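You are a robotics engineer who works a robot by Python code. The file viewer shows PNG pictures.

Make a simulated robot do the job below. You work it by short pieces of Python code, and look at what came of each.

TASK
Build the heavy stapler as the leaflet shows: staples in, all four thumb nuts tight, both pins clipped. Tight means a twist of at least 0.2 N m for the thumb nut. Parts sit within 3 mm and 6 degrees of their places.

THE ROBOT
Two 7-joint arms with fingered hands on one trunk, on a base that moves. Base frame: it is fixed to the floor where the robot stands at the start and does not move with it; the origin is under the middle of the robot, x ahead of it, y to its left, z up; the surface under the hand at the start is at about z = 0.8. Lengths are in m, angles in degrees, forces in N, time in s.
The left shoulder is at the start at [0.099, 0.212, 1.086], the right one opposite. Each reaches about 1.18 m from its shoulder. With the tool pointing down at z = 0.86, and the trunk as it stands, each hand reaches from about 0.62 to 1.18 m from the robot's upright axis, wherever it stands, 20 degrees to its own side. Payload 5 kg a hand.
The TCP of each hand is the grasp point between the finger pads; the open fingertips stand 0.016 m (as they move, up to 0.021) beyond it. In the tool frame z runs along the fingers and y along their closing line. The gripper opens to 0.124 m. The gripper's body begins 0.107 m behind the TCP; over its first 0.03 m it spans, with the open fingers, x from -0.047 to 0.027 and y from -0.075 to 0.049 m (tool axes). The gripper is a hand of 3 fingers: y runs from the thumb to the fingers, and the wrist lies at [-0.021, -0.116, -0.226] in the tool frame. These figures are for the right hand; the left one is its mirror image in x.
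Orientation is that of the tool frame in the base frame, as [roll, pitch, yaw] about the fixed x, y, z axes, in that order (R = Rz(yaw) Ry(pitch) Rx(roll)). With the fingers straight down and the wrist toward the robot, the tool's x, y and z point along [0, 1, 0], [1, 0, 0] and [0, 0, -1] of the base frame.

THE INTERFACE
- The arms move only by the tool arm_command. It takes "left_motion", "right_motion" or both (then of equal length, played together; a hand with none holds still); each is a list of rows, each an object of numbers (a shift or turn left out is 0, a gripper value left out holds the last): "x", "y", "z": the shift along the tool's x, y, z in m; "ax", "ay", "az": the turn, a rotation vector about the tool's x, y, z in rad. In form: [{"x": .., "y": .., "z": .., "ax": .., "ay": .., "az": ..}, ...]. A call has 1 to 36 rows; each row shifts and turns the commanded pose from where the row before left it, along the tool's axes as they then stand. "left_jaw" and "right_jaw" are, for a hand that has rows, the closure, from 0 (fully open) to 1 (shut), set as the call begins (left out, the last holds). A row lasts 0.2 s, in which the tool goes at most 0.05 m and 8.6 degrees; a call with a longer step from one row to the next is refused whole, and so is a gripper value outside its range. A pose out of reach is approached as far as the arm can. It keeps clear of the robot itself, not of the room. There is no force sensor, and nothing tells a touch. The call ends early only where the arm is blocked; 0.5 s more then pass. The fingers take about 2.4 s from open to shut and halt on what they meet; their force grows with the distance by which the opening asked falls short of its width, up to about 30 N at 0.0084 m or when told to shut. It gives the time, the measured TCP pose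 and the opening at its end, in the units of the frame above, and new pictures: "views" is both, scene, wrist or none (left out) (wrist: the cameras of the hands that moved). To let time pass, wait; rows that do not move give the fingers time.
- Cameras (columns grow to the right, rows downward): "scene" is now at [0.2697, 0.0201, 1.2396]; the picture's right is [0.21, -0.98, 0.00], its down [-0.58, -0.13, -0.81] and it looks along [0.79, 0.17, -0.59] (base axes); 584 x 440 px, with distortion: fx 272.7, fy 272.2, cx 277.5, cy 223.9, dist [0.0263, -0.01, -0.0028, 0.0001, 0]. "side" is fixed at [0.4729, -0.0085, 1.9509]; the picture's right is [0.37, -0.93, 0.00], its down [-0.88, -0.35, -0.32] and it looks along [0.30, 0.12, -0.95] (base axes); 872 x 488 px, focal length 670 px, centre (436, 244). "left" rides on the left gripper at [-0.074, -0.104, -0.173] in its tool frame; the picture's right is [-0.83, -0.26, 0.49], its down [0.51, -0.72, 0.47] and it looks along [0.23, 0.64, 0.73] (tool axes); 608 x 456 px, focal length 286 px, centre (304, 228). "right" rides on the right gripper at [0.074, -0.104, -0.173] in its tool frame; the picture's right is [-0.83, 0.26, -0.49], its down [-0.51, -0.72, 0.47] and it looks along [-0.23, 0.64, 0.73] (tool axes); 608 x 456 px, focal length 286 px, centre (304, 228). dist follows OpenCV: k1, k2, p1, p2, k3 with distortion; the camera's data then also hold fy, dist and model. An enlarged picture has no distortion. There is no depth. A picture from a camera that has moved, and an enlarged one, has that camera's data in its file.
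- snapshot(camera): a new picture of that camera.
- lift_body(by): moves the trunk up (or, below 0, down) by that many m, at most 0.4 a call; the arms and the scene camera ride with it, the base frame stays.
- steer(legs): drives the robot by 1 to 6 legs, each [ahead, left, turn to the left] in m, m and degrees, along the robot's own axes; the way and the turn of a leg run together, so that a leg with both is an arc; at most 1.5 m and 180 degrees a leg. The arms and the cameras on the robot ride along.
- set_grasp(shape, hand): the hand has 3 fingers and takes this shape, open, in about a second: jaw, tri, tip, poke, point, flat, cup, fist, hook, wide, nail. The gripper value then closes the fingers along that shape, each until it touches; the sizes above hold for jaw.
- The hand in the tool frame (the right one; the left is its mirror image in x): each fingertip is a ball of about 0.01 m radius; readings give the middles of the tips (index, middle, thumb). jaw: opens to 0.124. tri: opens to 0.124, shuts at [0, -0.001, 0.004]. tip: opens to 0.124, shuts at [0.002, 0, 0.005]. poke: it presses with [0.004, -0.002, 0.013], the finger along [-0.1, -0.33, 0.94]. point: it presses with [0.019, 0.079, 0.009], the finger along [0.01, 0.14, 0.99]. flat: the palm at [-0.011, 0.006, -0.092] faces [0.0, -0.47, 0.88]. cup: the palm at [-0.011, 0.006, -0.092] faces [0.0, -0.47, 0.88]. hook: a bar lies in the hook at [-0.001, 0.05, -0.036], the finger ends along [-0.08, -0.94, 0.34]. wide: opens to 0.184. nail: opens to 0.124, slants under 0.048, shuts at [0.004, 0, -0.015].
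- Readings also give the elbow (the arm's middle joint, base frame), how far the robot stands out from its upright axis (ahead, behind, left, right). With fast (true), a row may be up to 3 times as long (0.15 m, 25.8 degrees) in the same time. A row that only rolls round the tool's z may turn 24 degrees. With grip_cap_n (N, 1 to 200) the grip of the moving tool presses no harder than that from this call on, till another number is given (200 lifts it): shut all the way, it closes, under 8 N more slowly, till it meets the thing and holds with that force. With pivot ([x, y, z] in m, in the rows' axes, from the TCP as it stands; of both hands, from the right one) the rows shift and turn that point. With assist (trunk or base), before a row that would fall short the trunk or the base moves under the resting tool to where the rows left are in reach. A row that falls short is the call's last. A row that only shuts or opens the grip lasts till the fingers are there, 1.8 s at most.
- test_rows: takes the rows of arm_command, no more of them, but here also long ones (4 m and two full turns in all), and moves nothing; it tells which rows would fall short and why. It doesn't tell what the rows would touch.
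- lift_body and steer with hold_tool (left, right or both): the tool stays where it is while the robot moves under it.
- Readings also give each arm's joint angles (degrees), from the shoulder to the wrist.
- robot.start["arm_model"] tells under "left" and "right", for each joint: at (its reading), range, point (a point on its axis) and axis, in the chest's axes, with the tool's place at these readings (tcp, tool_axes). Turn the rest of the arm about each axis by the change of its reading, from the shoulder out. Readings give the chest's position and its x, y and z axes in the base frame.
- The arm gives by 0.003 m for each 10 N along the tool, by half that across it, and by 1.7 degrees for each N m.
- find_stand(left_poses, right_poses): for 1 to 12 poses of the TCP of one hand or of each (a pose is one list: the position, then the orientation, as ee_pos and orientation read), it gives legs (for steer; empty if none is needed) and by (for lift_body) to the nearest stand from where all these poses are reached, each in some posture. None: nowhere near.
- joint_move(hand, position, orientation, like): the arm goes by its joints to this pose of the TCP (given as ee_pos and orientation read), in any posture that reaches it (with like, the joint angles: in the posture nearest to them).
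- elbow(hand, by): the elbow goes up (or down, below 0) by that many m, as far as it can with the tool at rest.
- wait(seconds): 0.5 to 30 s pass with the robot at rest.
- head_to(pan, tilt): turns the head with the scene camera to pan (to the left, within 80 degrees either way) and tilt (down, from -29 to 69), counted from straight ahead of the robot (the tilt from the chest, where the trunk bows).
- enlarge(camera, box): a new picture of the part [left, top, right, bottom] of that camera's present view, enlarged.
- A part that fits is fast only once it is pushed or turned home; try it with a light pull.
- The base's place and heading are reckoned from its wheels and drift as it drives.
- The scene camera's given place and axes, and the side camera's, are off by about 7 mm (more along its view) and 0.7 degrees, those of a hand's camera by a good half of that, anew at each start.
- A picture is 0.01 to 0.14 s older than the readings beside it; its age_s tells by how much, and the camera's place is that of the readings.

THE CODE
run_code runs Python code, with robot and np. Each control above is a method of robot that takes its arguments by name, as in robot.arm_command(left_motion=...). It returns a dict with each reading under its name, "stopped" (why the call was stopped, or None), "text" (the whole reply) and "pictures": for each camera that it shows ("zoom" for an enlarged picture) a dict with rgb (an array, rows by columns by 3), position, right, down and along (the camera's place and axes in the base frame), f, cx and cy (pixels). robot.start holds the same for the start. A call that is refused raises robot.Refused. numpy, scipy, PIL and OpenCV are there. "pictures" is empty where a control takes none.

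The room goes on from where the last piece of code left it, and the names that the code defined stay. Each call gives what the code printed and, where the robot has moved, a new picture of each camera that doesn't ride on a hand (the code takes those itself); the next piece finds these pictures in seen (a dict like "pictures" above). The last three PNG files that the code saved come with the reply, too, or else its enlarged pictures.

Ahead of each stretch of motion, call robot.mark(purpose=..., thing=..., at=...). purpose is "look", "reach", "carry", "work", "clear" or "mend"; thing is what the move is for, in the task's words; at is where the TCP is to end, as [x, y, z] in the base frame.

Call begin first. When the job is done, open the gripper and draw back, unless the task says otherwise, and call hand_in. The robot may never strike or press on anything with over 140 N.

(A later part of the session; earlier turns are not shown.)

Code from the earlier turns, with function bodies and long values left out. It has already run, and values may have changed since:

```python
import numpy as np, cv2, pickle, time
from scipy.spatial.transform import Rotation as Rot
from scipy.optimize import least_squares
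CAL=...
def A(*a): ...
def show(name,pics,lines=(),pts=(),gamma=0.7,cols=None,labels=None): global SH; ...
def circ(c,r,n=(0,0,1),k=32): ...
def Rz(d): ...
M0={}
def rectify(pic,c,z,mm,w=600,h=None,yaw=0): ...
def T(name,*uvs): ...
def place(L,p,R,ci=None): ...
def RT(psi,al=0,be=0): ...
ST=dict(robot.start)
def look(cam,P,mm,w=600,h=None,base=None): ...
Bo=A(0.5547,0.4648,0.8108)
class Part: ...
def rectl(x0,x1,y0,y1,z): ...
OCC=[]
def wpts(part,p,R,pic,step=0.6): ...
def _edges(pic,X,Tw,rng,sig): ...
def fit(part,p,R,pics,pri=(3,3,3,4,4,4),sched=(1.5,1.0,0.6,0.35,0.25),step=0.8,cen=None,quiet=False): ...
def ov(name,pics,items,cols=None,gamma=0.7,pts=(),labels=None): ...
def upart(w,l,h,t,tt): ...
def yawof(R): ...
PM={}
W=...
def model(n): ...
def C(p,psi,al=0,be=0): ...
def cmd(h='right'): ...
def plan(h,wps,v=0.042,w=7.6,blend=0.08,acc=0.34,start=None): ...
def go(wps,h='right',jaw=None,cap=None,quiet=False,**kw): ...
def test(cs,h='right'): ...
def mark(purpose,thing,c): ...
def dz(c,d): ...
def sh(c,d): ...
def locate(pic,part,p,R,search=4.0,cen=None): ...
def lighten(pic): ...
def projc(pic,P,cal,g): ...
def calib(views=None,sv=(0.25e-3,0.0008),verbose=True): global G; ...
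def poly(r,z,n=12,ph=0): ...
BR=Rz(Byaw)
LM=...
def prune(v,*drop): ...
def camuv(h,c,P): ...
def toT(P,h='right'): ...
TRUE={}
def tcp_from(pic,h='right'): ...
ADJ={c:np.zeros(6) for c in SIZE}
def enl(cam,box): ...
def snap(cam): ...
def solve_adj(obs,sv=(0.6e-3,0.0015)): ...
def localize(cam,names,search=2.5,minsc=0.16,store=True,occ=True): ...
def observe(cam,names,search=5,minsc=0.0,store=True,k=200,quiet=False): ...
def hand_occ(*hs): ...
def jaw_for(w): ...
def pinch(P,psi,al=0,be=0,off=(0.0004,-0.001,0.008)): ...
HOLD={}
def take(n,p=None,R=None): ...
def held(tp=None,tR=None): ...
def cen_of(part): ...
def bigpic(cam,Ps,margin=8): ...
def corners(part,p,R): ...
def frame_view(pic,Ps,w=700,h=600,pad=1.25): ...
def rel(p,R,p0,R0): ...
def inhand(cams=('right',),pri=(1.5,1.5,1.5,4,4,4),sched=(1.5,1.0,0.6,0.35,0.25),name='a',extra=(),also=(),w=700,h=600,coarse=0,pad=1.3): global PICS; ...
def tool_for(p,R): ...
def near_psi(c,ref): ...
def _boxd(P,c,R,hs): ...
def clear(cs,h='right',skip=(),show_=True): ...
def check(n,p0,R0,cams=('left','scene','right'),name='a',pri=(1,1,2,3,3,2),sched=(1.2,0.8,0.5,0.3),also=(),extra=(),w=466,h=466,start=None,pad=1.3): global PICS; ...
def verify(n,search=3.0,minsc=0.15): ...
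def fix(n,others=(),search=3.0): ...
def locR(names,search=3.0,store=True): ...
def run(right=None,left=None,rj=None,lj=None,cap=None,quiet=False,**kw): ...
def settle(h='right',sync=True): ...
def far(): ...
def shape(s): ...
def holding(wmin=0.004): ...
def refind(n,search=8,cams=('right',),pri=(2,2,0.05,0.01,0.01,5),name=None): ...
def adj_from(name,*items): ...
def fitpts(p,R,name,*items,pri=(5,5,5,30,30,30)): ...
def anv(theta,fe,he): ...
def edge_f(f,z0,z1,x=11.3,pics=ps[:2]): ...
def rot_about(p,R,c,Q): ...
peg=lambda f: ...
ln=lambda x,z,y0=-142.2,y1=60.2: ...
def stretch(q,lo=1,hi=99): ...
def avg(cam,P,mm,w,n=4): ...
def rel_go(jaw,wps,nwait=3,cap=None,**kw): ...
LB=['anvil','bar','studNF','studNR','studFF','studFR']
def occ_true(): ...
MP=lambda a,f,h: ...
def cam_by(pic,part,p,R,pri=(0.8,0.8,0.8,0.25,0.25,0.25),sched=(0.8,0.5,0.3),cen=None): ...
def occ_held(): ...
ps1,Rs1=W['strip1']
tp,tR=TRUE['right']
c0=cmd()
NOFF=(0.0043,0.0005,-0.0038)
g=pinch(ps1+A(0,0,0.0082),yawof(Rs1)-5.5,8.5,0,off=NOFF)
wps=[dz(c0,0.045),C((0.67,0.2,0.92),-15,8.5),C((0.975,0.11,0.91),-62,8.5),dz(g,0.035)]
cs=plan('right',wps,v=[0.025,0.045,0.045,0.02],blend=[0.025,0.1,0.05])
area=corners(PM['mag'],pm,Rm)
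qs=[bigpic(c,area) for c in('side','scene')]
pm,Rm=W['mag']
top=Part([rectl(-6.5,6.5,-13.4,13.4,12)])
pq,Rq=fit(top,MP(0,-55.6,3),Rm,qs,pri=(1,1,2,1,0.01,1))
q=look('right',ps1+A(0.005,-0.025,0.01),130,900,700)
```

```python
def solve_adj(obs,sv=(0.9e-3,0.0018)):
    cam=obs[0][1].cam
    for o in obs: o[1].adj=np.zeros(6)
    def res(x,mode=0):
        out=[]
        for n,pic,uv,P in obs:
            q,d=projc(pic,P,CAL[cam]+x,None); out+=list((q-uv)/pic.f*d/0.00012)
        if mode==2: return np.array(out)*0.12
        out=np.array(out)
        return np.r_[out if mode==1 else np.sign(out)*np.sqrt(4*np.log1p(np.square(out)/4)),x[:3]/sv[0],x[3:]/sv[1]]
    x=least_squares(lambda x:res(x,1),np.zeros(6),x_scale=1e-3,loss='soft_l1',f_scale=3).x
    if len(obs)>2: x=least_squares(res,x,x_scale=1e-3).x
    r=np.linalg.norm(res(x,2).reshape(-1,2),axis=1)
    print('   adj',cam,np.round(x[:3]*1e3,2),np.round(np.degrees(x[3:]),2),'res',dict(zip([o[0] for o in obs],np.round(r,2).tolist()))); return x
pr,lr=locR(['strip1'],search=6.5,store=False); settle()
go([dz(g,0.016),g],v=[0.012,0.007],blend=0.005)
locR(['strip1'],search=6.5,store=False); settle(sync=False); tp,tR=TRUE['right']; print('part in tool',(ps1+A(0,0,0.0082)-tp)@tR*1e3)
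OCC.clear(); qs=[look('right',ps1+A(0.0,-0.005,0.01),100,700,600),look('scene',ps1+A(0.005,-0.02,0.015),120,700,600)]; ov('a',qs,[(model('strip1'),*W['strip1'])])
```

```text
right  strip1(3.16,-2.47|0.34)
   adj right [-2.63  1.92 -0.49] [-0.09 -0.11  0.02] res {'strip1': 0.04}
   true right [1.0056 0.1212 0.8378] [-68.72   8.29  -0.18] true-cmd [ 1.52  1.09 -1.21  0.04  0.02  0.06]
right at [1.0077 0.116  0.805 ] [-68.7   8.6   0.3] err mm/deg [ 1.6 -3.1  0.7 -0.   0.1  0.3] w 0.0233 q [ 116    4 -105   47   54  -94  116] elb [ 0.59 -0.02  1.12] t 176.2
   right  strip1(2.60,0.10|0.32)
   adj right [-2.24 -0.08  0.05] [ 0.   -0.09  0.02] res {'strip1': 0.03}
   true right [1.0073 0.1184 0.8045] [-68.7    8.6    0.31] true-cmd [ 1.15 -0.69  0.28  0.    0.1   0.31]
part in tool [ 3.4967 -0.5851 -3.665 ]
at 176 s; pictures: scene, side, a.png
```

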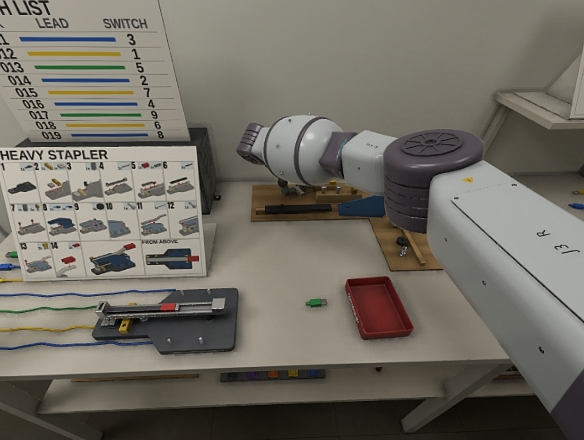

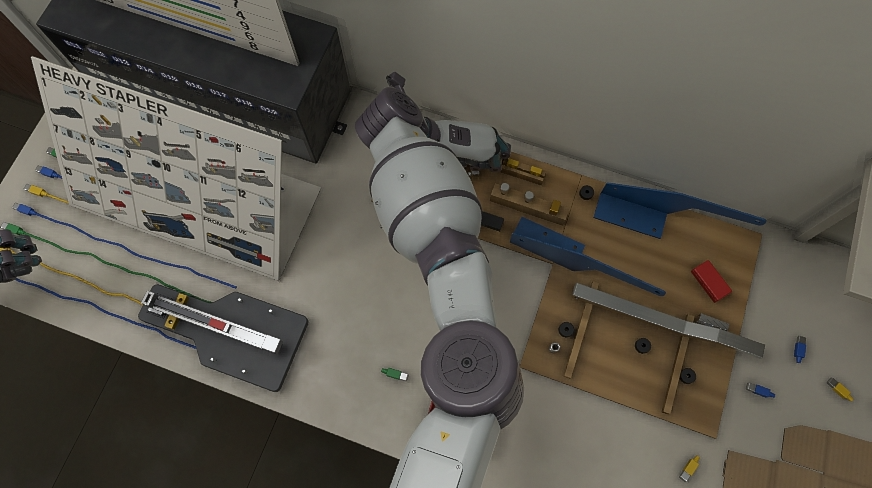

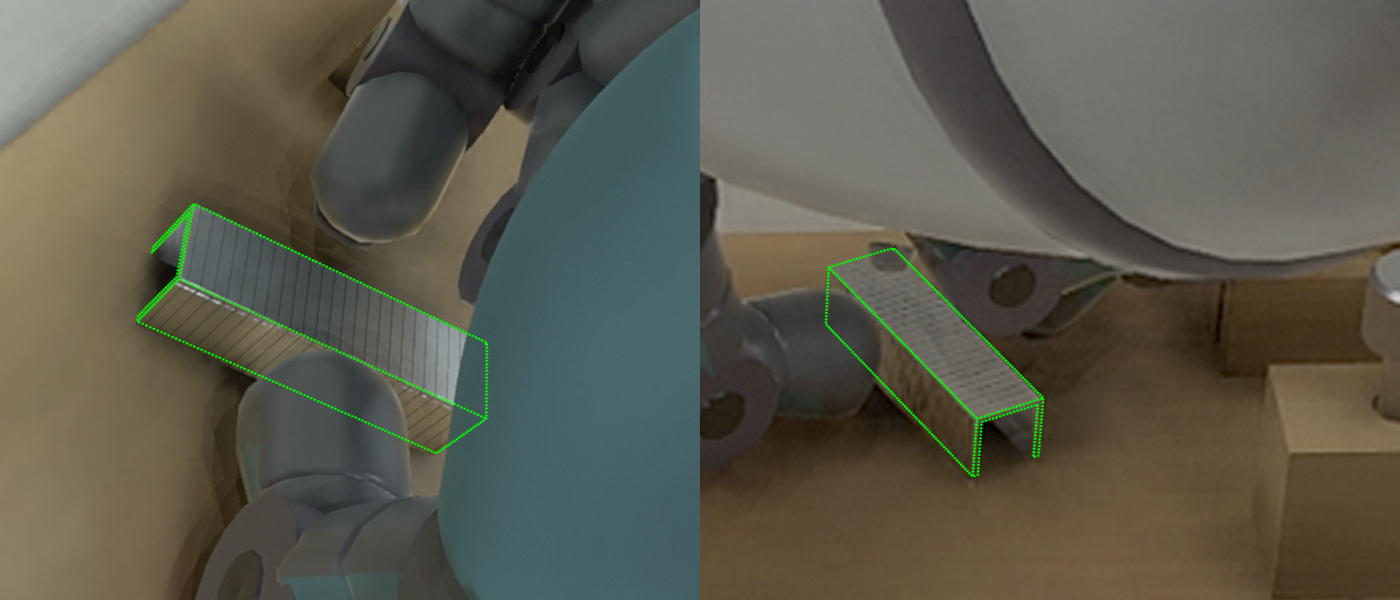

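```python
def balls(q):
    tp,tR=TRUE['right']; pc=q.pose()[0]; L=[]
    for t in np.array(ST['right_fingertips']):
        X=tp+tR@t; L.append(circ(X,0.0098,X-pc))
    return L
qs=[look('scene',ps1+A(-0.01,0.015,0.015),70,700,600),look('right',ps1+A(0.0,0.0,0.015),70,700,600)]
show('a',qs[:1],lines=balls(qs[0]),gamma=0.5); show('b',qs[1:],lines=balls(qs[1]),gamma=0.6)
```

```text
at 176 s; pictures: a.png, b.png
```

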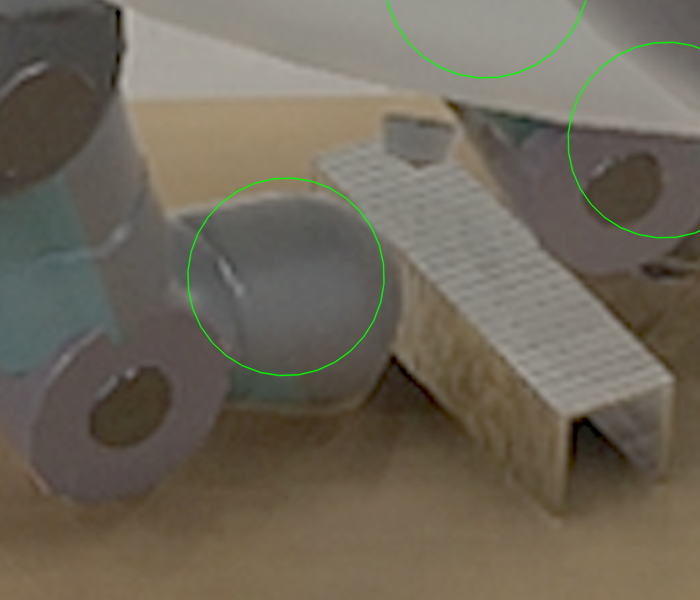

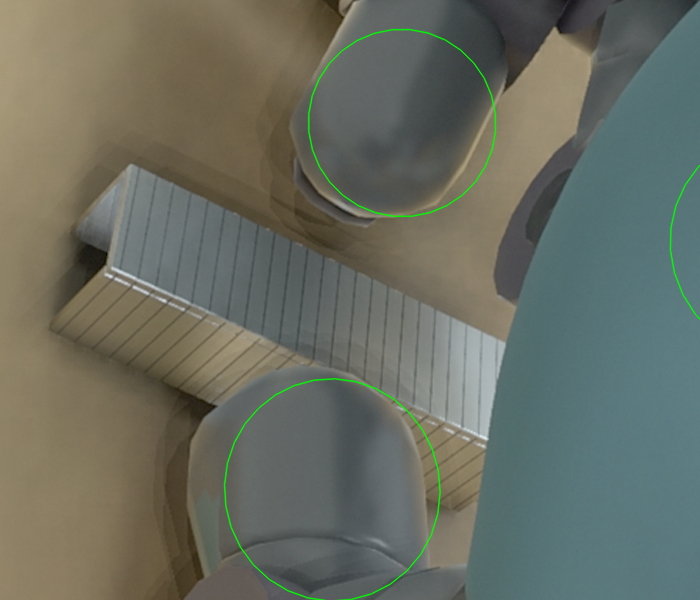

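```python
c=cmd(); c1=sh(c,RT(*c[3:])@A(-0.0012,0,0)); run(right=[c1]*7,rj=1.0,cap=5); print(ST['right_fingertips']); holding(0.004)
TRUE['right']=(TRUE['right'][0]+RT(*c[3:])@A(-0.0012,0,0),TRUE['right'][1]); take('strip1',ps1+Rs1@A(-2.5,0,0)*1e-3,Rs1)
mark('carry','staples',pinch(MP(0,-17,12),0,8.5,0,off=NOFF)); go([dz(c1,0.035)],v=0.008); holding(0.004)
settle(sync=False); H0=dict(HOLD); p,R=inhand(cams=('right',),pri=(1.5,1.5,1,5,5,5),pad=1.6,coarse=3); print(rel(HOLD['p'],HOLD['R'],H0['p'],H0['R']),ST['right_fingertips'])
```

```text
right at [1.0075 0.1159 0.8051] [-68.8   8.6   0.4] err mm/deg [ 2.5 -2.8  0.8 -0.   0.1  0.4] w 0.0070 q [ 116    4 -105   47   54  -94  116] elb [ 0.59 -0.02  1.12] t 177.9
[[0.0058, 0.0116, -0.014], [-0.013, -0.0044, -0.065], [0.0031, -0.0166, -0.0164]]
right at [1.0063 0.1151 0.8409] [-68.8   8.7   0.4] err mm/deg [ 1.3 -3.6  1.6 -0.   0.2  0.4] w 0.0061 q [ 118    6 -104   50   56  -96  116] elb [ 0.59 -0.03  1.14] t 179.3
   true right [1.0048 0.1169 0.8395] [-68.81   8.68   0.37] true-cmd [-0.21 -1.83  0.24 -0.1   0.18  0.37]
   coarse [-3.   2.5] 0.11
  fit d(mm,deg) [-0.63 -0.74  0.27 -1.89  1.24  1.07] n 93 inl 0.39 sd [0.94 1.   0.86 1.77 2.1  1.55]
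   in tool [ 4.98 -6.8   6.39] in base [ 440.34 -356.58   21.39   -2.38    0.01  -64.25]
[-2.09  0.78 -2.66 -1.95 -1.13  1.08] [[0.006, 0.0107, -0.0146], [-0.0134, -0.0023, -0.0687], [0.0031, -0.0166, -0.0164]]
at 179 s; pictures: scene, side, a.png
```

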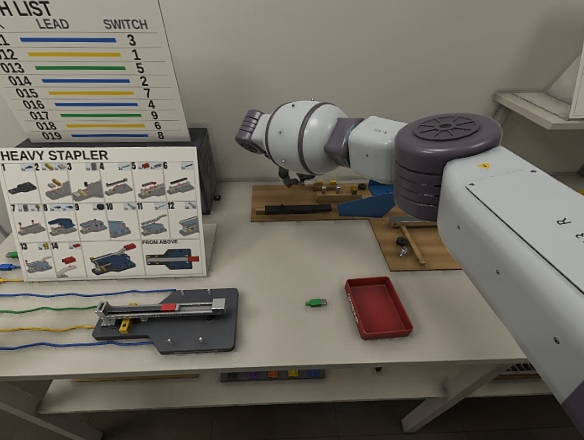

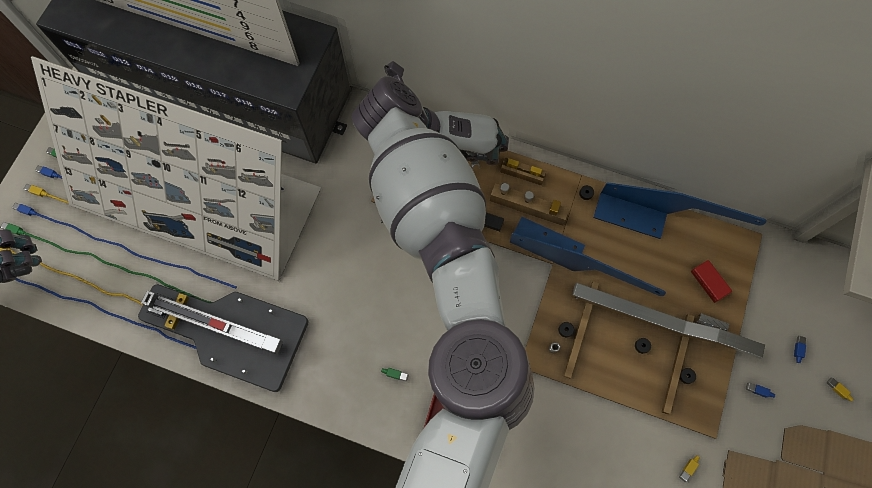

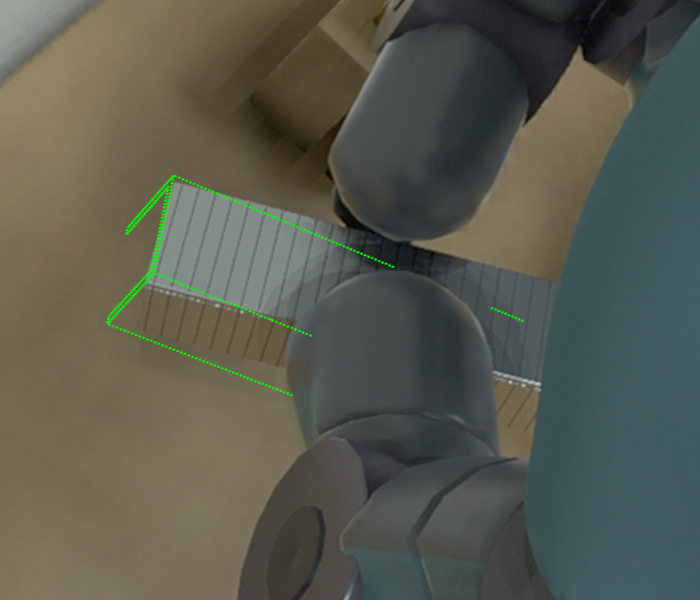

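```python
def score(part,p,R,pics,sg=0.25):
    tot=0;n=0
    for pic in pics:
        P,Tn=wpts(part,p,R,pic,0.8)
        if len(P)==0: continue
        X=P*1e-3@R.T+p; q,nn,mm,w=_edges(pic,X,Tn@R.T,0.8,0.4); d=((pic.proj(X)-q)*nn).sum(1)*mm; tot+=(w*np.exp(-d**2/2/sg**2)).sum(); n+=len(P)
    return tot/max(n,1)
def swing(cams=('right',),angs=range(-40,41,8),axis_pt=(0,0,9),ax=0,H=None,pad=1.6,extra=(),name='a',yaws=(0,)):
    global PICS
    H=H or HOLD; part=model(H['n']); occ_true(); tp,tR=TRUE['right']; p0,R0=tp+tR@H['p'],tR@H['R']; c=p0+R0@A(*axis_pt)*1e-3
    area=np.concatenate([corners(part,*rot_about(p0,R0,c,Rot.from_rotvec(R0[:,ax]*np.radians(a)).as_matrix())) for a in (min(angs),0,max(angs))])
    PICS=[bigpic(cm,area) for cm in cams]; out=[]
    for a in angs:
      for y in yaws:
        p1,R1=rot_about(p0,R0,c,Rz(y)@Rot.from_rotvec(R0[:,ax]*np.radians(a)).as_matrix())
        p2,R2=fit(part,p1,R1,PICS,pri=(1,1,1,6,6,6),cen=axis_pt,quiet=True); out.append((score(part,p2,R2,PICS),a,p2,R2))
    out.sort(key=lambda o:-o[0]); print([(round(o[0],2),o[1],rel(o[2],o[3],p0,R0)[3:].round(0).tolist()) for o in out[:4]])
    p,R=out[0][2:]; take(H['n'],p,R); print('   pivot moved',np.round((p+R@A(*axis_pt)*1e-3-c)@tR*1e3,2),'rel',rel(p,R,p0,R0))
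    ov(name,[frame_view(q,area,700,600,pad) for q in PICS],[(part,p,R)]+list(extra)); return p,R
p,R=swing(H=H0,pad=1.3)
OCC.clear(); ov('b',[look('scene',p,100,700,600)],[(model('strip1'),p,R)],gamma=0.55)
```

```text
[(np.float64(0.78), -16, [-19.0, -9.0, -1.0]), (np.float64(0.78), -8, [-19.0, -8.0, -1.0]), (np.float64(0.78), -32, [-19.0, -9.0, -1.0]), (np.float64(0.77), -24, [-20.0, -9.0, -2.0])]
   pivot moved [-0.17 -0.66  0.38] rel [  0.67  -3.04   0.11 -18.93  -8.54  -1.27]
at 179 s; pictures: a.png, b.png
```

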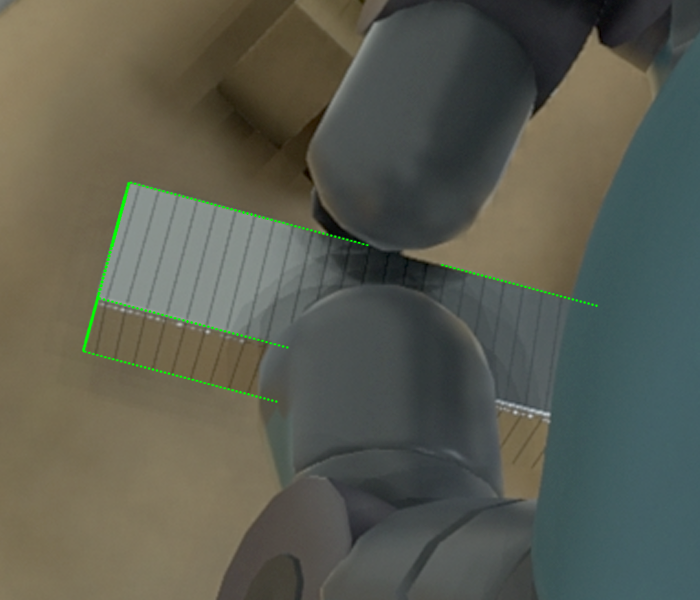

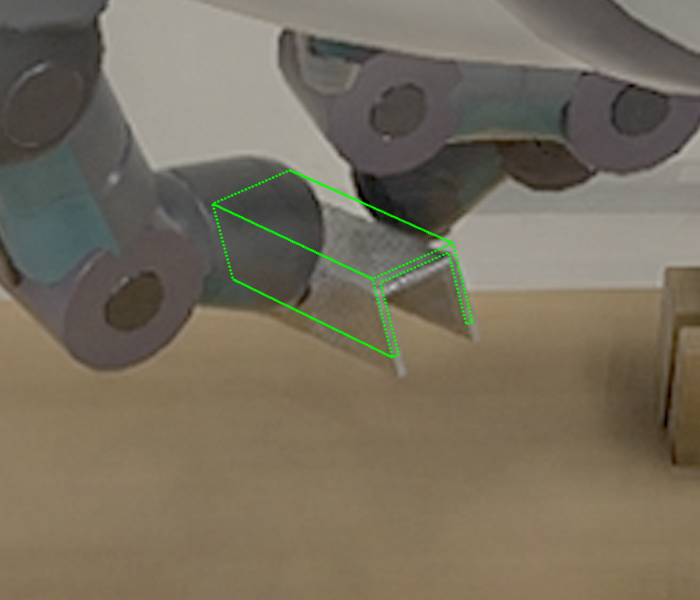

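```python
far(); c0=cmd(); H0=dict(HOLD)
piv=HOLD['p']+HOLD['R']@A(0,0,0.009); print(piv*1e3, HOLD['R'].round(3))
yaw_t=np.degrees(np.arctan2(HOLD['R'][1,1],HOLD['R'][0,1])); print('axis in tool',yaw_t)
def place_cfg(Pp,be=0):
    """tool config: part's across-axis horizontal and square to the magazine, pivot at Pp"""
    def res(x): return (RT(x[0],x[1],be)@HOLD['R'][:,0]-Rm[:,0])
    x=least_squares(res,[0,0]).x; return pinch(Pp,x[0],x[1],be,off=HOLD['p']+HOLD['R']@A(0,0,0.009))
tgt=place_cfg(MP(0,-13,38),6); print(tgt)
wps=[C((0.985,0.11,0.90),-62,5),C((0.66,0.22,0.92),-15,2),dz(tgt,0.025),tgt]
cs=plan('right',wps,v=[0.025,0.04,0.03,0.01],blend=[0.04,0.1,0.02],acc=0.22); clear(cs)
run(right=cs); holding(0.004); print(ST['right_fingertips'])
pr,lr=locR(['studNF','studNR','bar','magF','magR'],search=4.5); settle()
occ_held(); pl,ll=localize('left',['magF','magR','bar'],search=4.5,occ=False); qL=bigpic('left',corners(PM['mag'],pm,Rm)); cam_by(qL,PM['mag'],pm,Rm)
p,R=swing(cams=('right','left'),H=H0,angs=range(-24,25,8),pad=1.2,extra=[(PM['mag'],pm,Rm)]); print('in mag',rel(p,R,pm,Rm))
```

```text
[ 4.2896 -3.5886 -4.4467] [[ 0.097  0.944  0.315]
 [ 0.995 -0.092 -0.031]
 [-0.     0.316 -0.949]]
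axis in tool -5.591452696998294
[ 0.5591  0.4475  0.8673 -3.559  -0.5871  6.    ]
   clear {'leaflet': (0.056, 'hand2', 7), 'wall': (0.043, 'hand2', 0), 'table': (0.069, 'hand7', 0)} q [ 121    2 -101  117   51  -94  122] ikerr 0.0
right at [0.5624 0.4452 0.8683] [-3.6 -0.5  6.2] err mm/deg [ 3.3 -2.3  1.  -0.1  0.1  0.2] w 0.0057 q [ 120    3 -101  117   50  -94  122] elb [ 0.59 -0.    1.17] t 184.6
[[0.0056, 0.012, -0.0129], [-0.0134, -0.0023, -0.0687], [0.0031, -0.0166, -0.0164]]
   right  studNF(0.35,0.96|0.44) studNR(0.18,0.98|0.30) bar(0.90,0.99|0.26) magF(1.39,1.18|0.47) magR(0.13,1.42|0.30)
   adj right [-0.59 -1.22 -1.18] [ 0.06 -0.05 -0.13] res {'studNF': 0.08, 'studNR': 0.05, 'bar': 0.12, 'magF': 0.21, 'magR': 0.05}
   true right [0.5589 0.4468 0.8677] [-3.62 -0.64  6.17] true-cmd [-0.21 -0.75  0.43 -0.06 -0.05  0.17]
   left  magF(-2.02,0.70|0.40) magR(-2.58,0.75|0.29) bar(-2.90,1.10|0.22)
   adj left [ 1.28 -0.86 -0.11] [-0.02  0.1   0.02] res {'magF': 0.06, 'magR': 0.06, 'bar': 0.82}
  fit d(mm,deg) [-0.13 -0.04 -0.17  0.05 -0.01  0.02] n 1381 inl 0.55 sd [0.28 0.47 0.12 0.02 0.15 0.05]
[(np.float64(0.52), -8, [-8.0, 4.0, -5.0]), (np.float64(0.41), 8, [6.0, 3.0, 3.0]), (np.float64(0.41), 0, [-1.0, 1.0, -1.0]), (np.float64(0.31), 16, [13.0, 3.0, 4.0])]
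   pivot moved [-0.46  1.05  1.57] rel [ 0.37 -1.3  -1.55 -8.26  3.69 -4.7 ]
in mag [  0.13 -17.27  28.41 -20.55   3.23  -5.15]
at 185 s; pictures: scene, side, a.png
```

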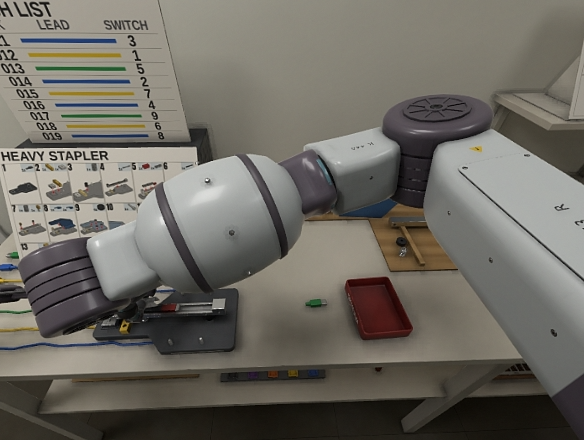

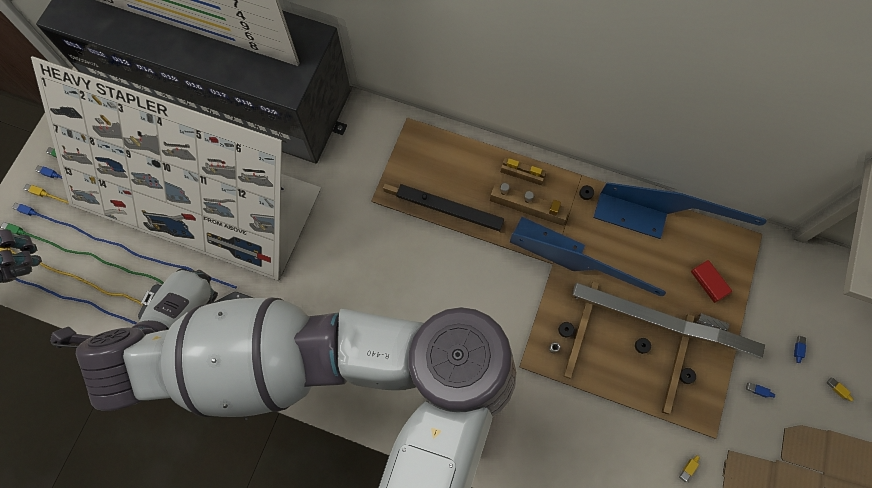

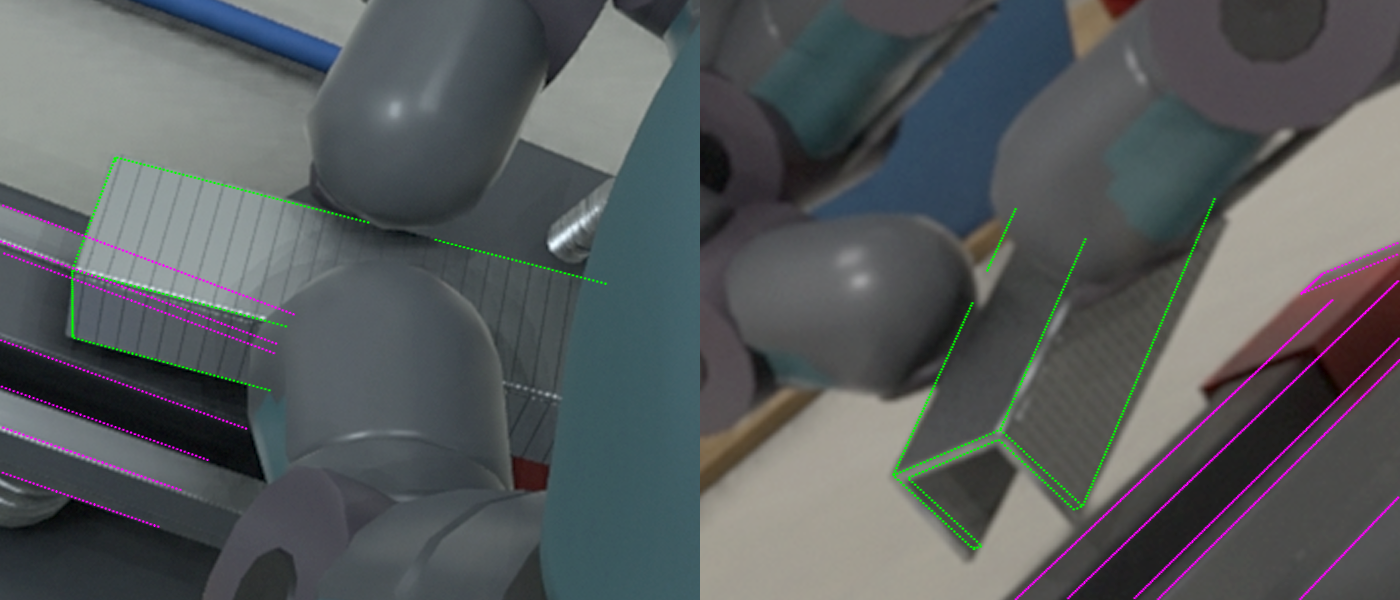

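```python
occ_true(); best=[]
for hgt in (12,12.5,13,13.5):
  for wd in (13,):
    part=upart(wd,50,hgt,1.0,1.0); p1=p+R@A(0,0,12-hgt)*1e-3
    p2,R2=fit(part,p1,R,PICS,pri=(1,1,1,4,4,4),cen=(0,0,9),quiet=True,sched=(1,0.6,0.35,0.25)); s=score(part,p2,R2,PICS); print(hgt,wd,round(s,3),rel(p2,R2,pm,Rm)); best.append((s,hgt,part,p2,R2))
s,hgt,part,p,R=max(best,key=lambda b:b[0]); PM['strip']=part; take('strip1',p,R)
ov('a',[q.around(p+R@A(0,0,0.006),65,700,600) for q in PICS],[(part,p,R),(PM['mag'],pm,Rm)])
for P in [(-6.5,25,0),(6.5,25,0),(-6.5,-25,0),(6.5,-25,0),(0,25,hgt),(0,-25,hgt)]: print(P,np.round((p+R@A(*P)*1e-3-pm)@Rm*1e3,1))
print((Rm.T@R).round(3))
```

```text
12 13 0.536 [  0.4  -17.37  28.02 -20.52   2.94  -5.11]
12.5 13 0.681 [  0.89 -17.22  26.02 -16.58   4.01  -4.08]
13 13 0.61 [  0.91 -17.37  26.13 -17.68   2.62  -4.53]
13.5 13 0.59 [  1.   -17.59  26.27 -19.01   0.61  -4.59]
(-6.5, 25, 0) [-4.1  7.2 19.2]
(6.5, 25, 0) [ 8.9  6.2 18.5]
(-6.5, -25, 0) [ -7.1 -40.6  33.6]
(6.5, -25, 0) [  5.9 -41.6  32.8]
(0, 25, 12.5) [ 3.4 10.2 30.8]
(0, -25, 12.5) [  0.4 -37.6  45.2]
[[ 0.995  0.06   0.079]
 [-0.08   0.956  0.282]
 [-0.059 -0.287  0.956]]
at 185 s; pictures: a.png
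```

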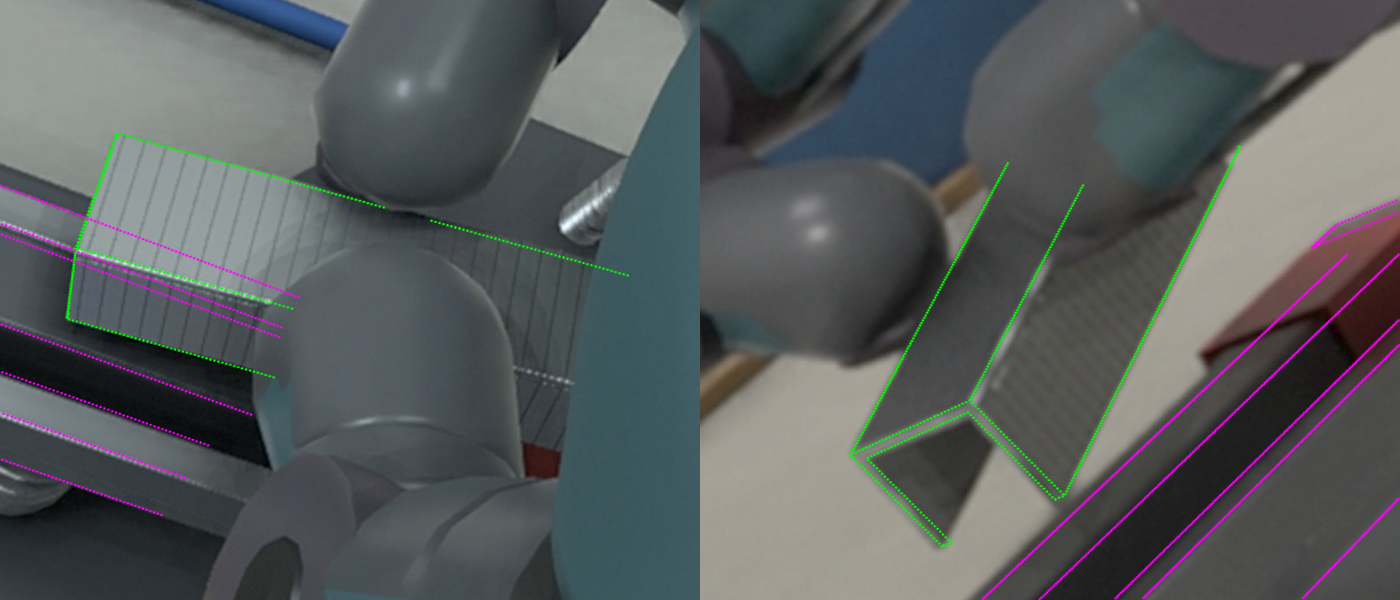

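```python
PV=A(0,0,0.011)
def place_cfg(Pp,be=0):
    def res(x): return (RT(x[0],x[1],be)@HOLD['R'][:,0]-Rm[:,0])
    x=least_squares(res,[0,0]).x; return pinch(Pp,x[0],x[1],be,off=HOLD['p']+HOLD['R']@PV)
def strip_rep():
    p,R=held(); hg=12.5
    print('   pivot',np.round((p+R@PV-pm)@Rm*1e3,2),'front bottom',np.round((p+R@A(0,0.025,0)-pm)@Rm*1e3,2),'rear bottom',np.round((p+R@A(0,-0.025,0)-pm)@Rm*1e3,2),'front top',np.round((p+R@A(0,0.025,0.0125)-pm)@Rm*1e3,2),'across',(Rm.T@R)[:,0].round(3),'pitch',round(np.degrees(np.arcsin(R[2,1])),1))
strip_rep()
tgt=place_cfg(MP(0,-13.0,33.5),6); print(tgt); go([tgt],v=0.003,w=2.5); holding(0.004); H0=dict(HOLD)
pr,lr=locR(['studNF','studNR','bar','magF','magR'],search=4.5); settle()
p,R=swing(cams=('right','left'),H=H0,angs=(-4,0,4),axis_pt=(0,0,11),pad=1.2,extra=[(PM['mag'],pm,Rm)]); strip_rep()
```

```text
pivot [  1.77 -14.11  36.53] front bottom [ 2.4   6.68 18.84] rear bottom [ -0.61 -41.12  33.2 ] front top [ 3.39 10.21 30.79] across [ 0.995 -0.08  -0.059] pitch -16.6
[0.5576 0.4479 0.8648 0.9912 2.7356 6.    ]
right at [0.5589 0.4468 0.8638] [0.8 2.7 5.7] err mm/deg [ 1.3 -1.1 -1.  -0.1  0.  -0.3] w 0.0056 q [ 122    2 -103  119   46  -93  121] elb [ 0.59 -0.    1.18] t 185.7
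   right  studNF(0.57,-0.51|0.53) studNR(0.49,-0.57|0.33) bar(0.86,-0.47|0.29) magF(1.16,-0.24|0.46) magR(0.46,-0.36|0.27)
   adj right [-0.61  0.14 -0.65] [-0.01 -0.05 -0.05] res {'studNF': 0.08, 'studNR': 0.03, 'bar': 0.12, 'magF': 0.15, 'magR': 0.02}
   true right [0.5571 0.4486 0.8648] [1.07 2.57 5.67] true-cmd [-0.49  0.62  0.02  0.08 -0.17 -0.33]
[(np.float64(0.69), 4, [-0.0, -3.0, 1.0]), (np.float64(0.69), -4, [-0.0, -3.0, 1.0]), (np.float64(0.68), 0, [-0.0, -3.0, 1.0])]
   pivot moved [0.01 0.31 0.35] rel [ 0.84  0.13 -0.3  -0.02 -2.71  0.7 ]
   pivot [ -0.14 -12.31  33.16] front bottom [-0.    8.29 15.23] rear bottom [  0.71 -39.44  30.11] front top [-0.56 12.   27.15] across [0.999 0.027 0.039] pitch -17.3
at 186 s; pictures: scene, side, a.png
```

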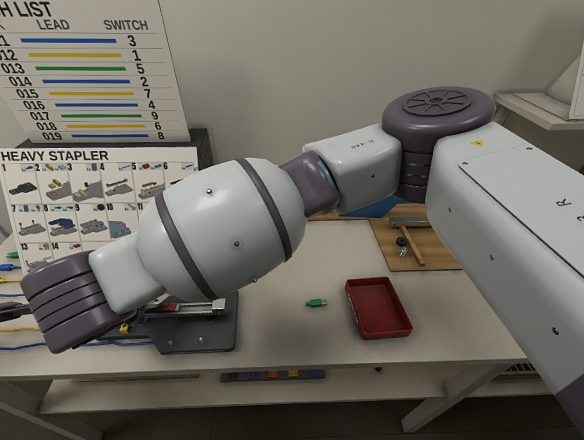

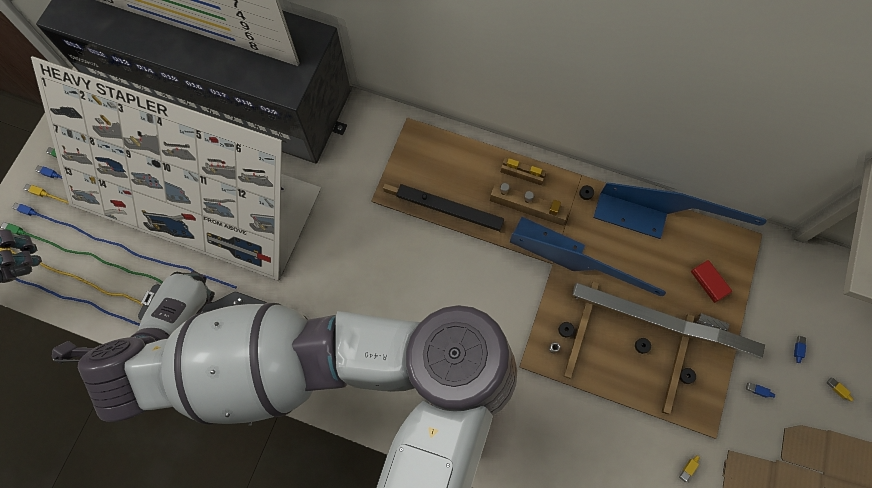

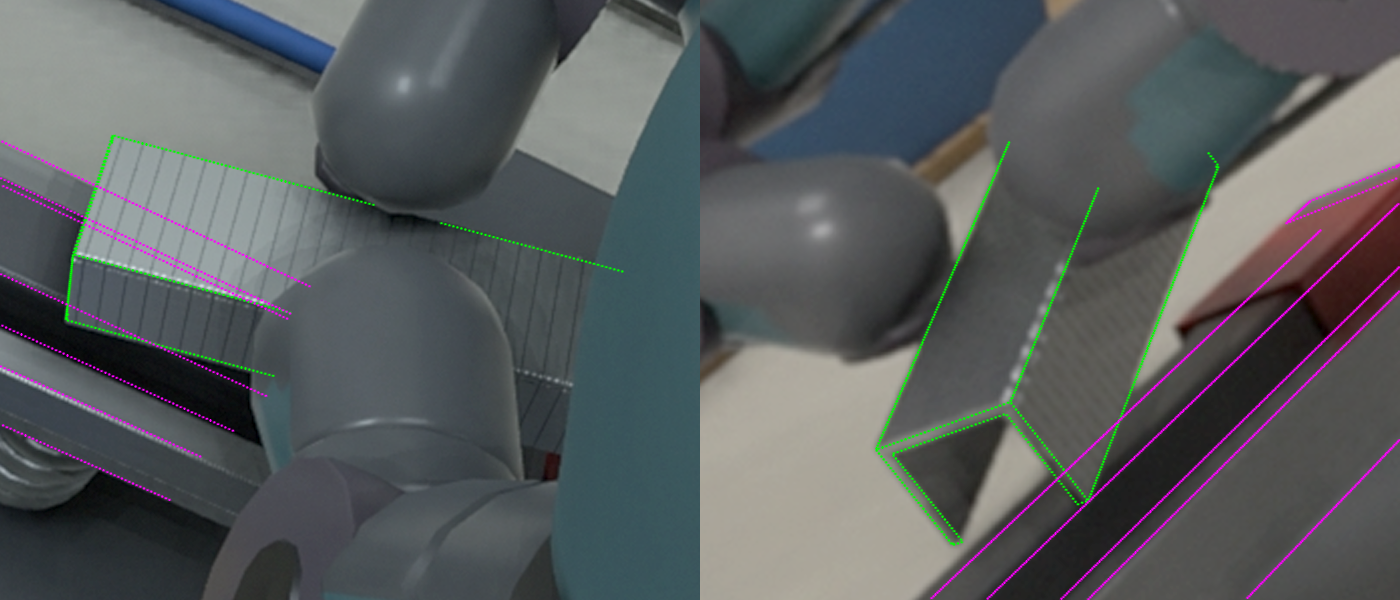

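```python
c=cmd(); t=place_cfg(MP(0,-13.5,25),6); t[3:]=(t[3:]+c[3:])/2; t=pinch(MP(0,-13.0,25),*t[3:],off=HOLD['p']+HOLD['R']@PV); print(t)
go([t],v=0.003); holding(0.004); H0=dict(HOLD)
pr,lr=locR(['studNF','studNR','bar','magF','magR'],search=4.5); settle(sync=False)
p,R=swing(cams=('right','left'),H=H0,angs=(-4,0,4,8,12),axis_pt=(0,0,11),pad=1.2,extra=[(PM['mag'],pm,Rm)]); strip_rep()
```

```text
[0.5572 0.4479 0.8566 0.3017 1.4543 5.8368]
right at [0.5583 0.4459 0.8554] [0.4 1.6 5.8] err mm/deg [ 1.1 -2.  -1.3  0.1  0.2 -0. ] w 0.0056 q [ 121    3 -103  118   47  -92  121] elb [ 0.59 -0.    1.17] t 186.8
   right  studNF(1.38,1.34|0.52) studNR(1.26,1.11|0.34) bar(1.69,1.81|0.27) magF(2.02,1.97|0.46) magR(1.03,1.32|0.27)
   adj right [-1.28 -1.72 -1.25] [ 0.06 -0.04  0.06] res {'studNF': 0.1, 'studNR': 0.06, 'bar': 0.07, 'magF': 0.15, 'magR': 0.04}
   true right [0.5572 0.4479 0.8566] [0.62 1.61 5.83] true-cmd [ 0.04  0.06 -0.    0.32  0.16 -0.01]
[(np.float64(0.64), -4, [-0.0, 0.0, -0.0]), (np.float64(0.64), 4, [0.0, 0.0, 0.0]), (np.float64(0.64), 0, [-0.0, 0.0, -0.0]), (np.float64(0.64), 8, [1.0, 1.0, 1.0])]
   pivot moved [-0.04  0.08  0.19] rel [ 0.06 -0.01 -0.19 -0.22  0.13 -0.31]
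   pivot [  0.1  -12.97  24.8 ] front bottom [0.21 7.61 6.85] rear bottom [  0.52 -40.11  21.75] front top [-0.09 11.34 18.78] across [1.    0.013 0.022] pitch -17.3
at 187 s; pictures: scene, side, a.png
```

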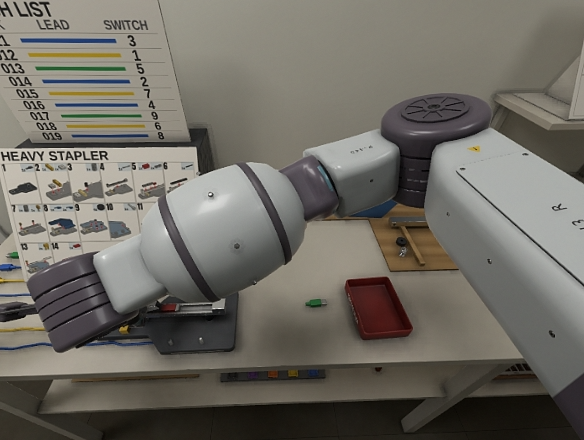

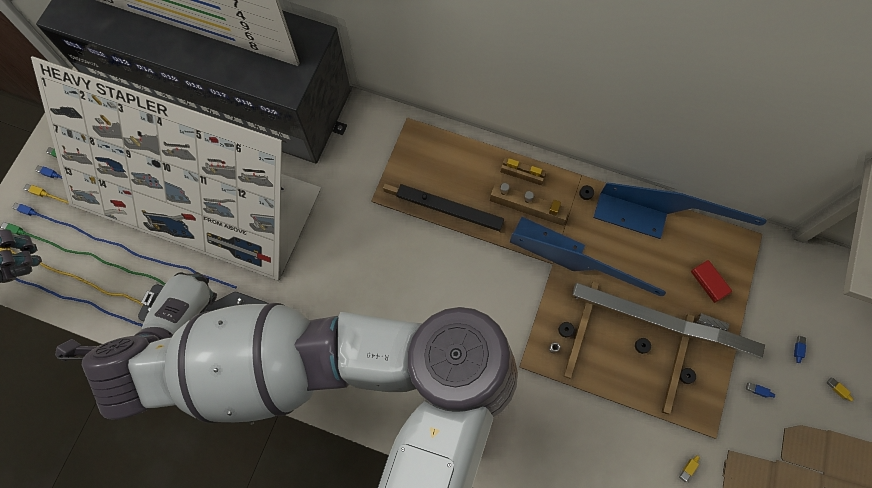

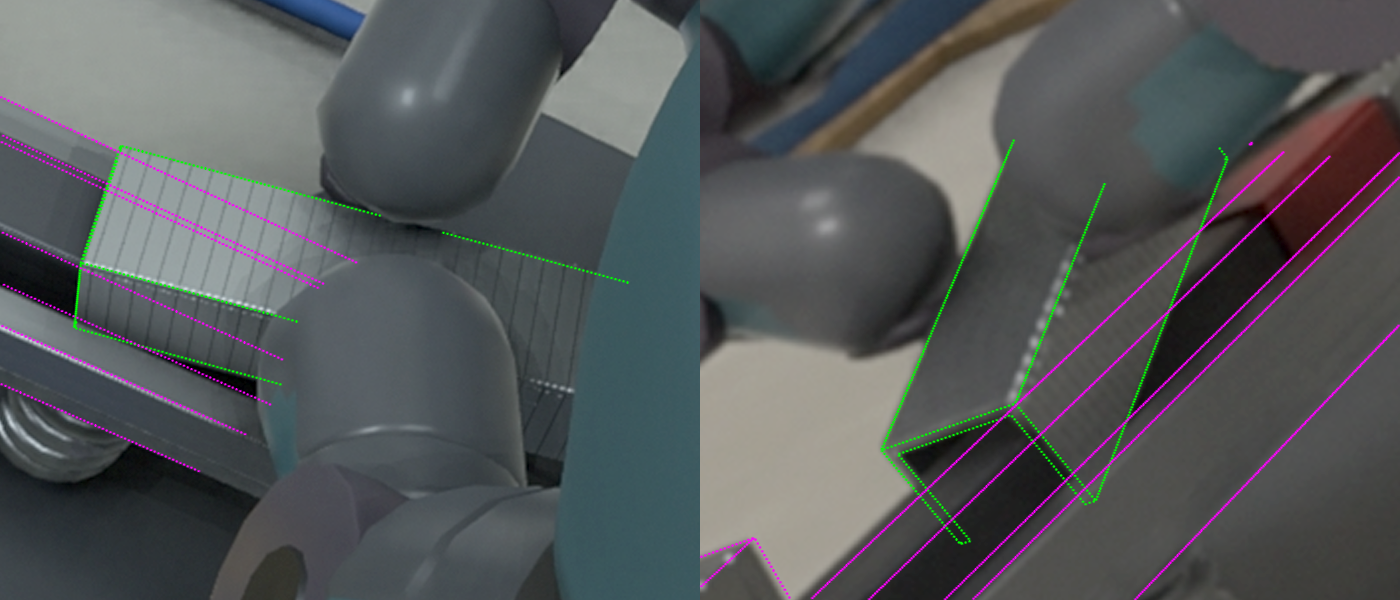

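```python
c=cmd(); t1=sh(c,Rm@A(-0.1,-0.6,-5.8)*1e-3); t2=sh(c,Rm@A(-0.1,-3.7,-10.0)*1e-3)
go([t1,t2],v=0.0025,blend=0.002); H0=dict(HOLD); print(ST['right_fingertips'])
pr,lr=locR(['studNF','studNR','bar','magF','magR'],search=4.5); settle(sync=False)
top=Part([rectl(-6.5,6.5,-25,25,12.5)],[(-6.5,6.5,-25,25,0,12.5)]); occ_true()
Pc=MP(0,-17,12); qs=[look('right',Pc,75,700,600),look('left',Pc,75,700,600)]
p,R=fit(top,MP(0,-16.7,3.5),Rm,qs,pri=(1,1,2,3,1,1)); print(rel(p,R,pm,Rm)); ov('a',qs,[(top,p,R),(PM['mag'],pm,Rm)])
```

```text
right at [0.5589 0.4429 0.8464] [0.4 1.6 5.8] err mm/deg [ 1.7 -1.3 -0.2  0.1  0.2 -0. ] w 0.0057 q [ 120    3 -104  118   46  -92  121] elb [ 0.59 -0.01  1.16] t 188.0
[[0.0056, 0.012, -0.0129], [-0.0134, -0.0023, -0.0687], [0.0031, -0.0166, -0.0164]]
   right  studNF(0.56,-0.32|0.54) studNR(0.29,-0.36|0.34) bar(0.97,-0.33|0.29) magF(1.44,-0.13|0.45) magR(0.27,-0.06|0.28)
   adj right [-0.81 -0.01 -0.88] [ 0.   -0.03 -0.13] res {'studNF': 0.09, 'studNR': 0.03, 'bar': 0.13, 'magF': 0.22, 'magR': 0.01}
   true right [0.5572 0.444  0.8464] [0.59 1.6  5.87] true-cmd [ 0.03 -0.16 -0.25  0.29  0.14  0.03]
  fit d(mm,deg) [ 0.03 -0.29  0.89 -1.43 -0.29  1.26] n 188 inl 0.96 sd [0.17 0.17 0.12 0.37 0.49 0.42]
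[  0.02 -16.99   4.39  -1.44  -0.24   1.26]
at 188 s; pictures: scene, side, a.png
```

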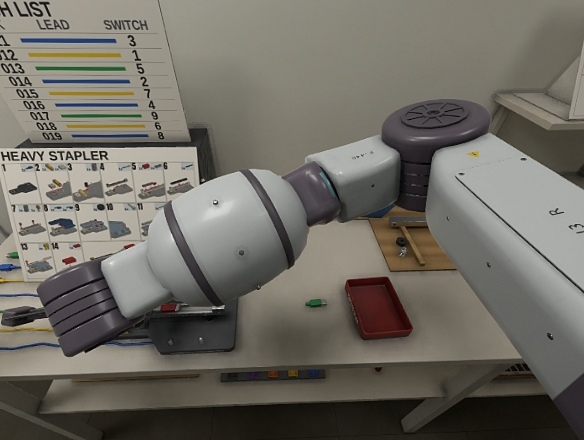

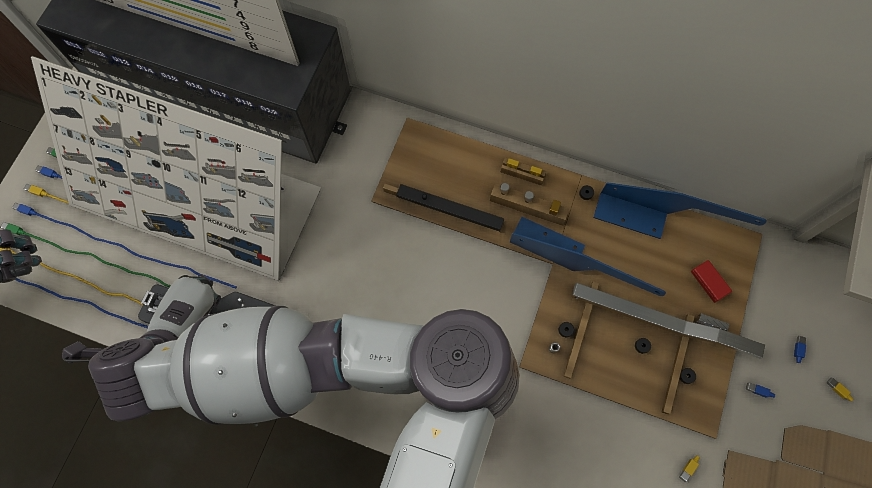

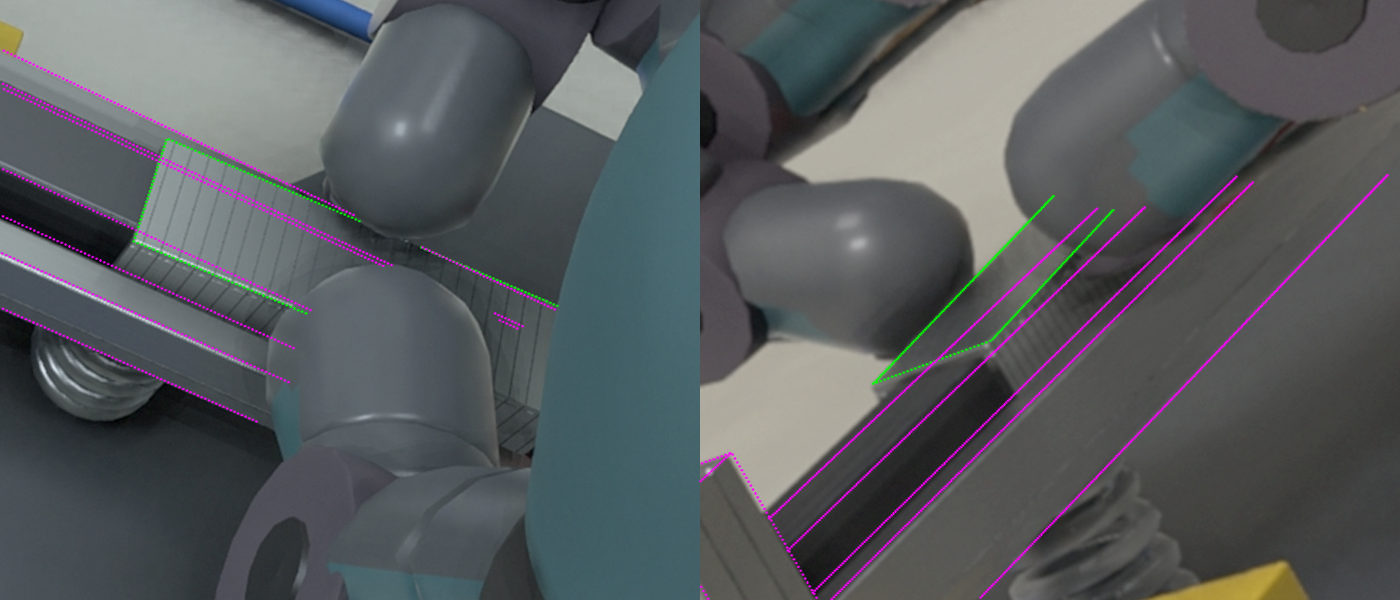

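```python
W['strip1']=(MP(0,-17,3.3),Rm); LM.pop('strip1',None)
OCC.clear(); ADJ['side']=np.zeros(6); p2s,R2s=W['strip2']; W['strip2']=(p2s,R2s)
refind('strip2',search=5,cams=('side',),pri=(2,2,0.05,0.01,0.01,5)); p2s,R2s=W['strip2']; OCC.clear()
ms=bigpic('side',[p2s+A(a,b,0) for a in(-0.2,0.13) for b in(-0.13,0.2)])
show('a',[rectify(ms,p2s+A(0.01,0.0,0),0.8112,200,900,800)],lines=place(model('strip2').L,p2s,R2s))
show('b',[rectify(ms,p2s+A(-0.08,0.09,0),0.80,400,900,800),M0['right'].around(p2s,160,600,800)])
for psi in (90,-90):
    c=C(p2s+A(0,0,0.02),psi,0,0); cs=plan('right',[dz(cmd(),0.06),dz(c,0.08),c]); print(psi); clear(cs); test(cs)
```

```text
refind [-0.22  0.08] 0.38
  fit d(mm,deg) [ 0.05 -0.02  0.   -0.   -0.   -0.18] n 279 inl 0.87 sd [0.05 0.07 0.05 0.01 0.01 0.16]
    strip2 [ 0.879  -0.3707  0.7998] 0.03
90
   clear {'table': (0.05, 'hand6', 26), 'nearframe': (0.02, 'tip', 20)} q [ 112   35 -100    9  137  -98 -117] ikerr 0.0016
27 rows: right hand would fall short: row 26 (row 26: the arm is stretched; short by 0.008 m and 0.0 degrees; the last pose is in reach with the trunk moved by -0.05 m; with assist the robot looks for a place from which the rows are in reach)
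right fingertips at the last pose, as now bent (base frame): [[0.87, -0.359, 0.833], [0.889, -0.374, 0.888], [0.873, -0.387, 0.834]]
-90
   clear {'table': (0.05, 'hand6', 26), 'nearframe': (0.02, 'tip', 20)} q [ 119   51 -104   71   60  -89  115] ikerr 0.0
27 rows: every row is in reach
right fingertips at the last pose, as now bent (base frame): [[0.882, -0.382, 0.832], [0.863, -0.368, 0.887], [0.879, -0.354, 0.834]]
at 188 s; pictures: scene, side, a.png, b.png
```

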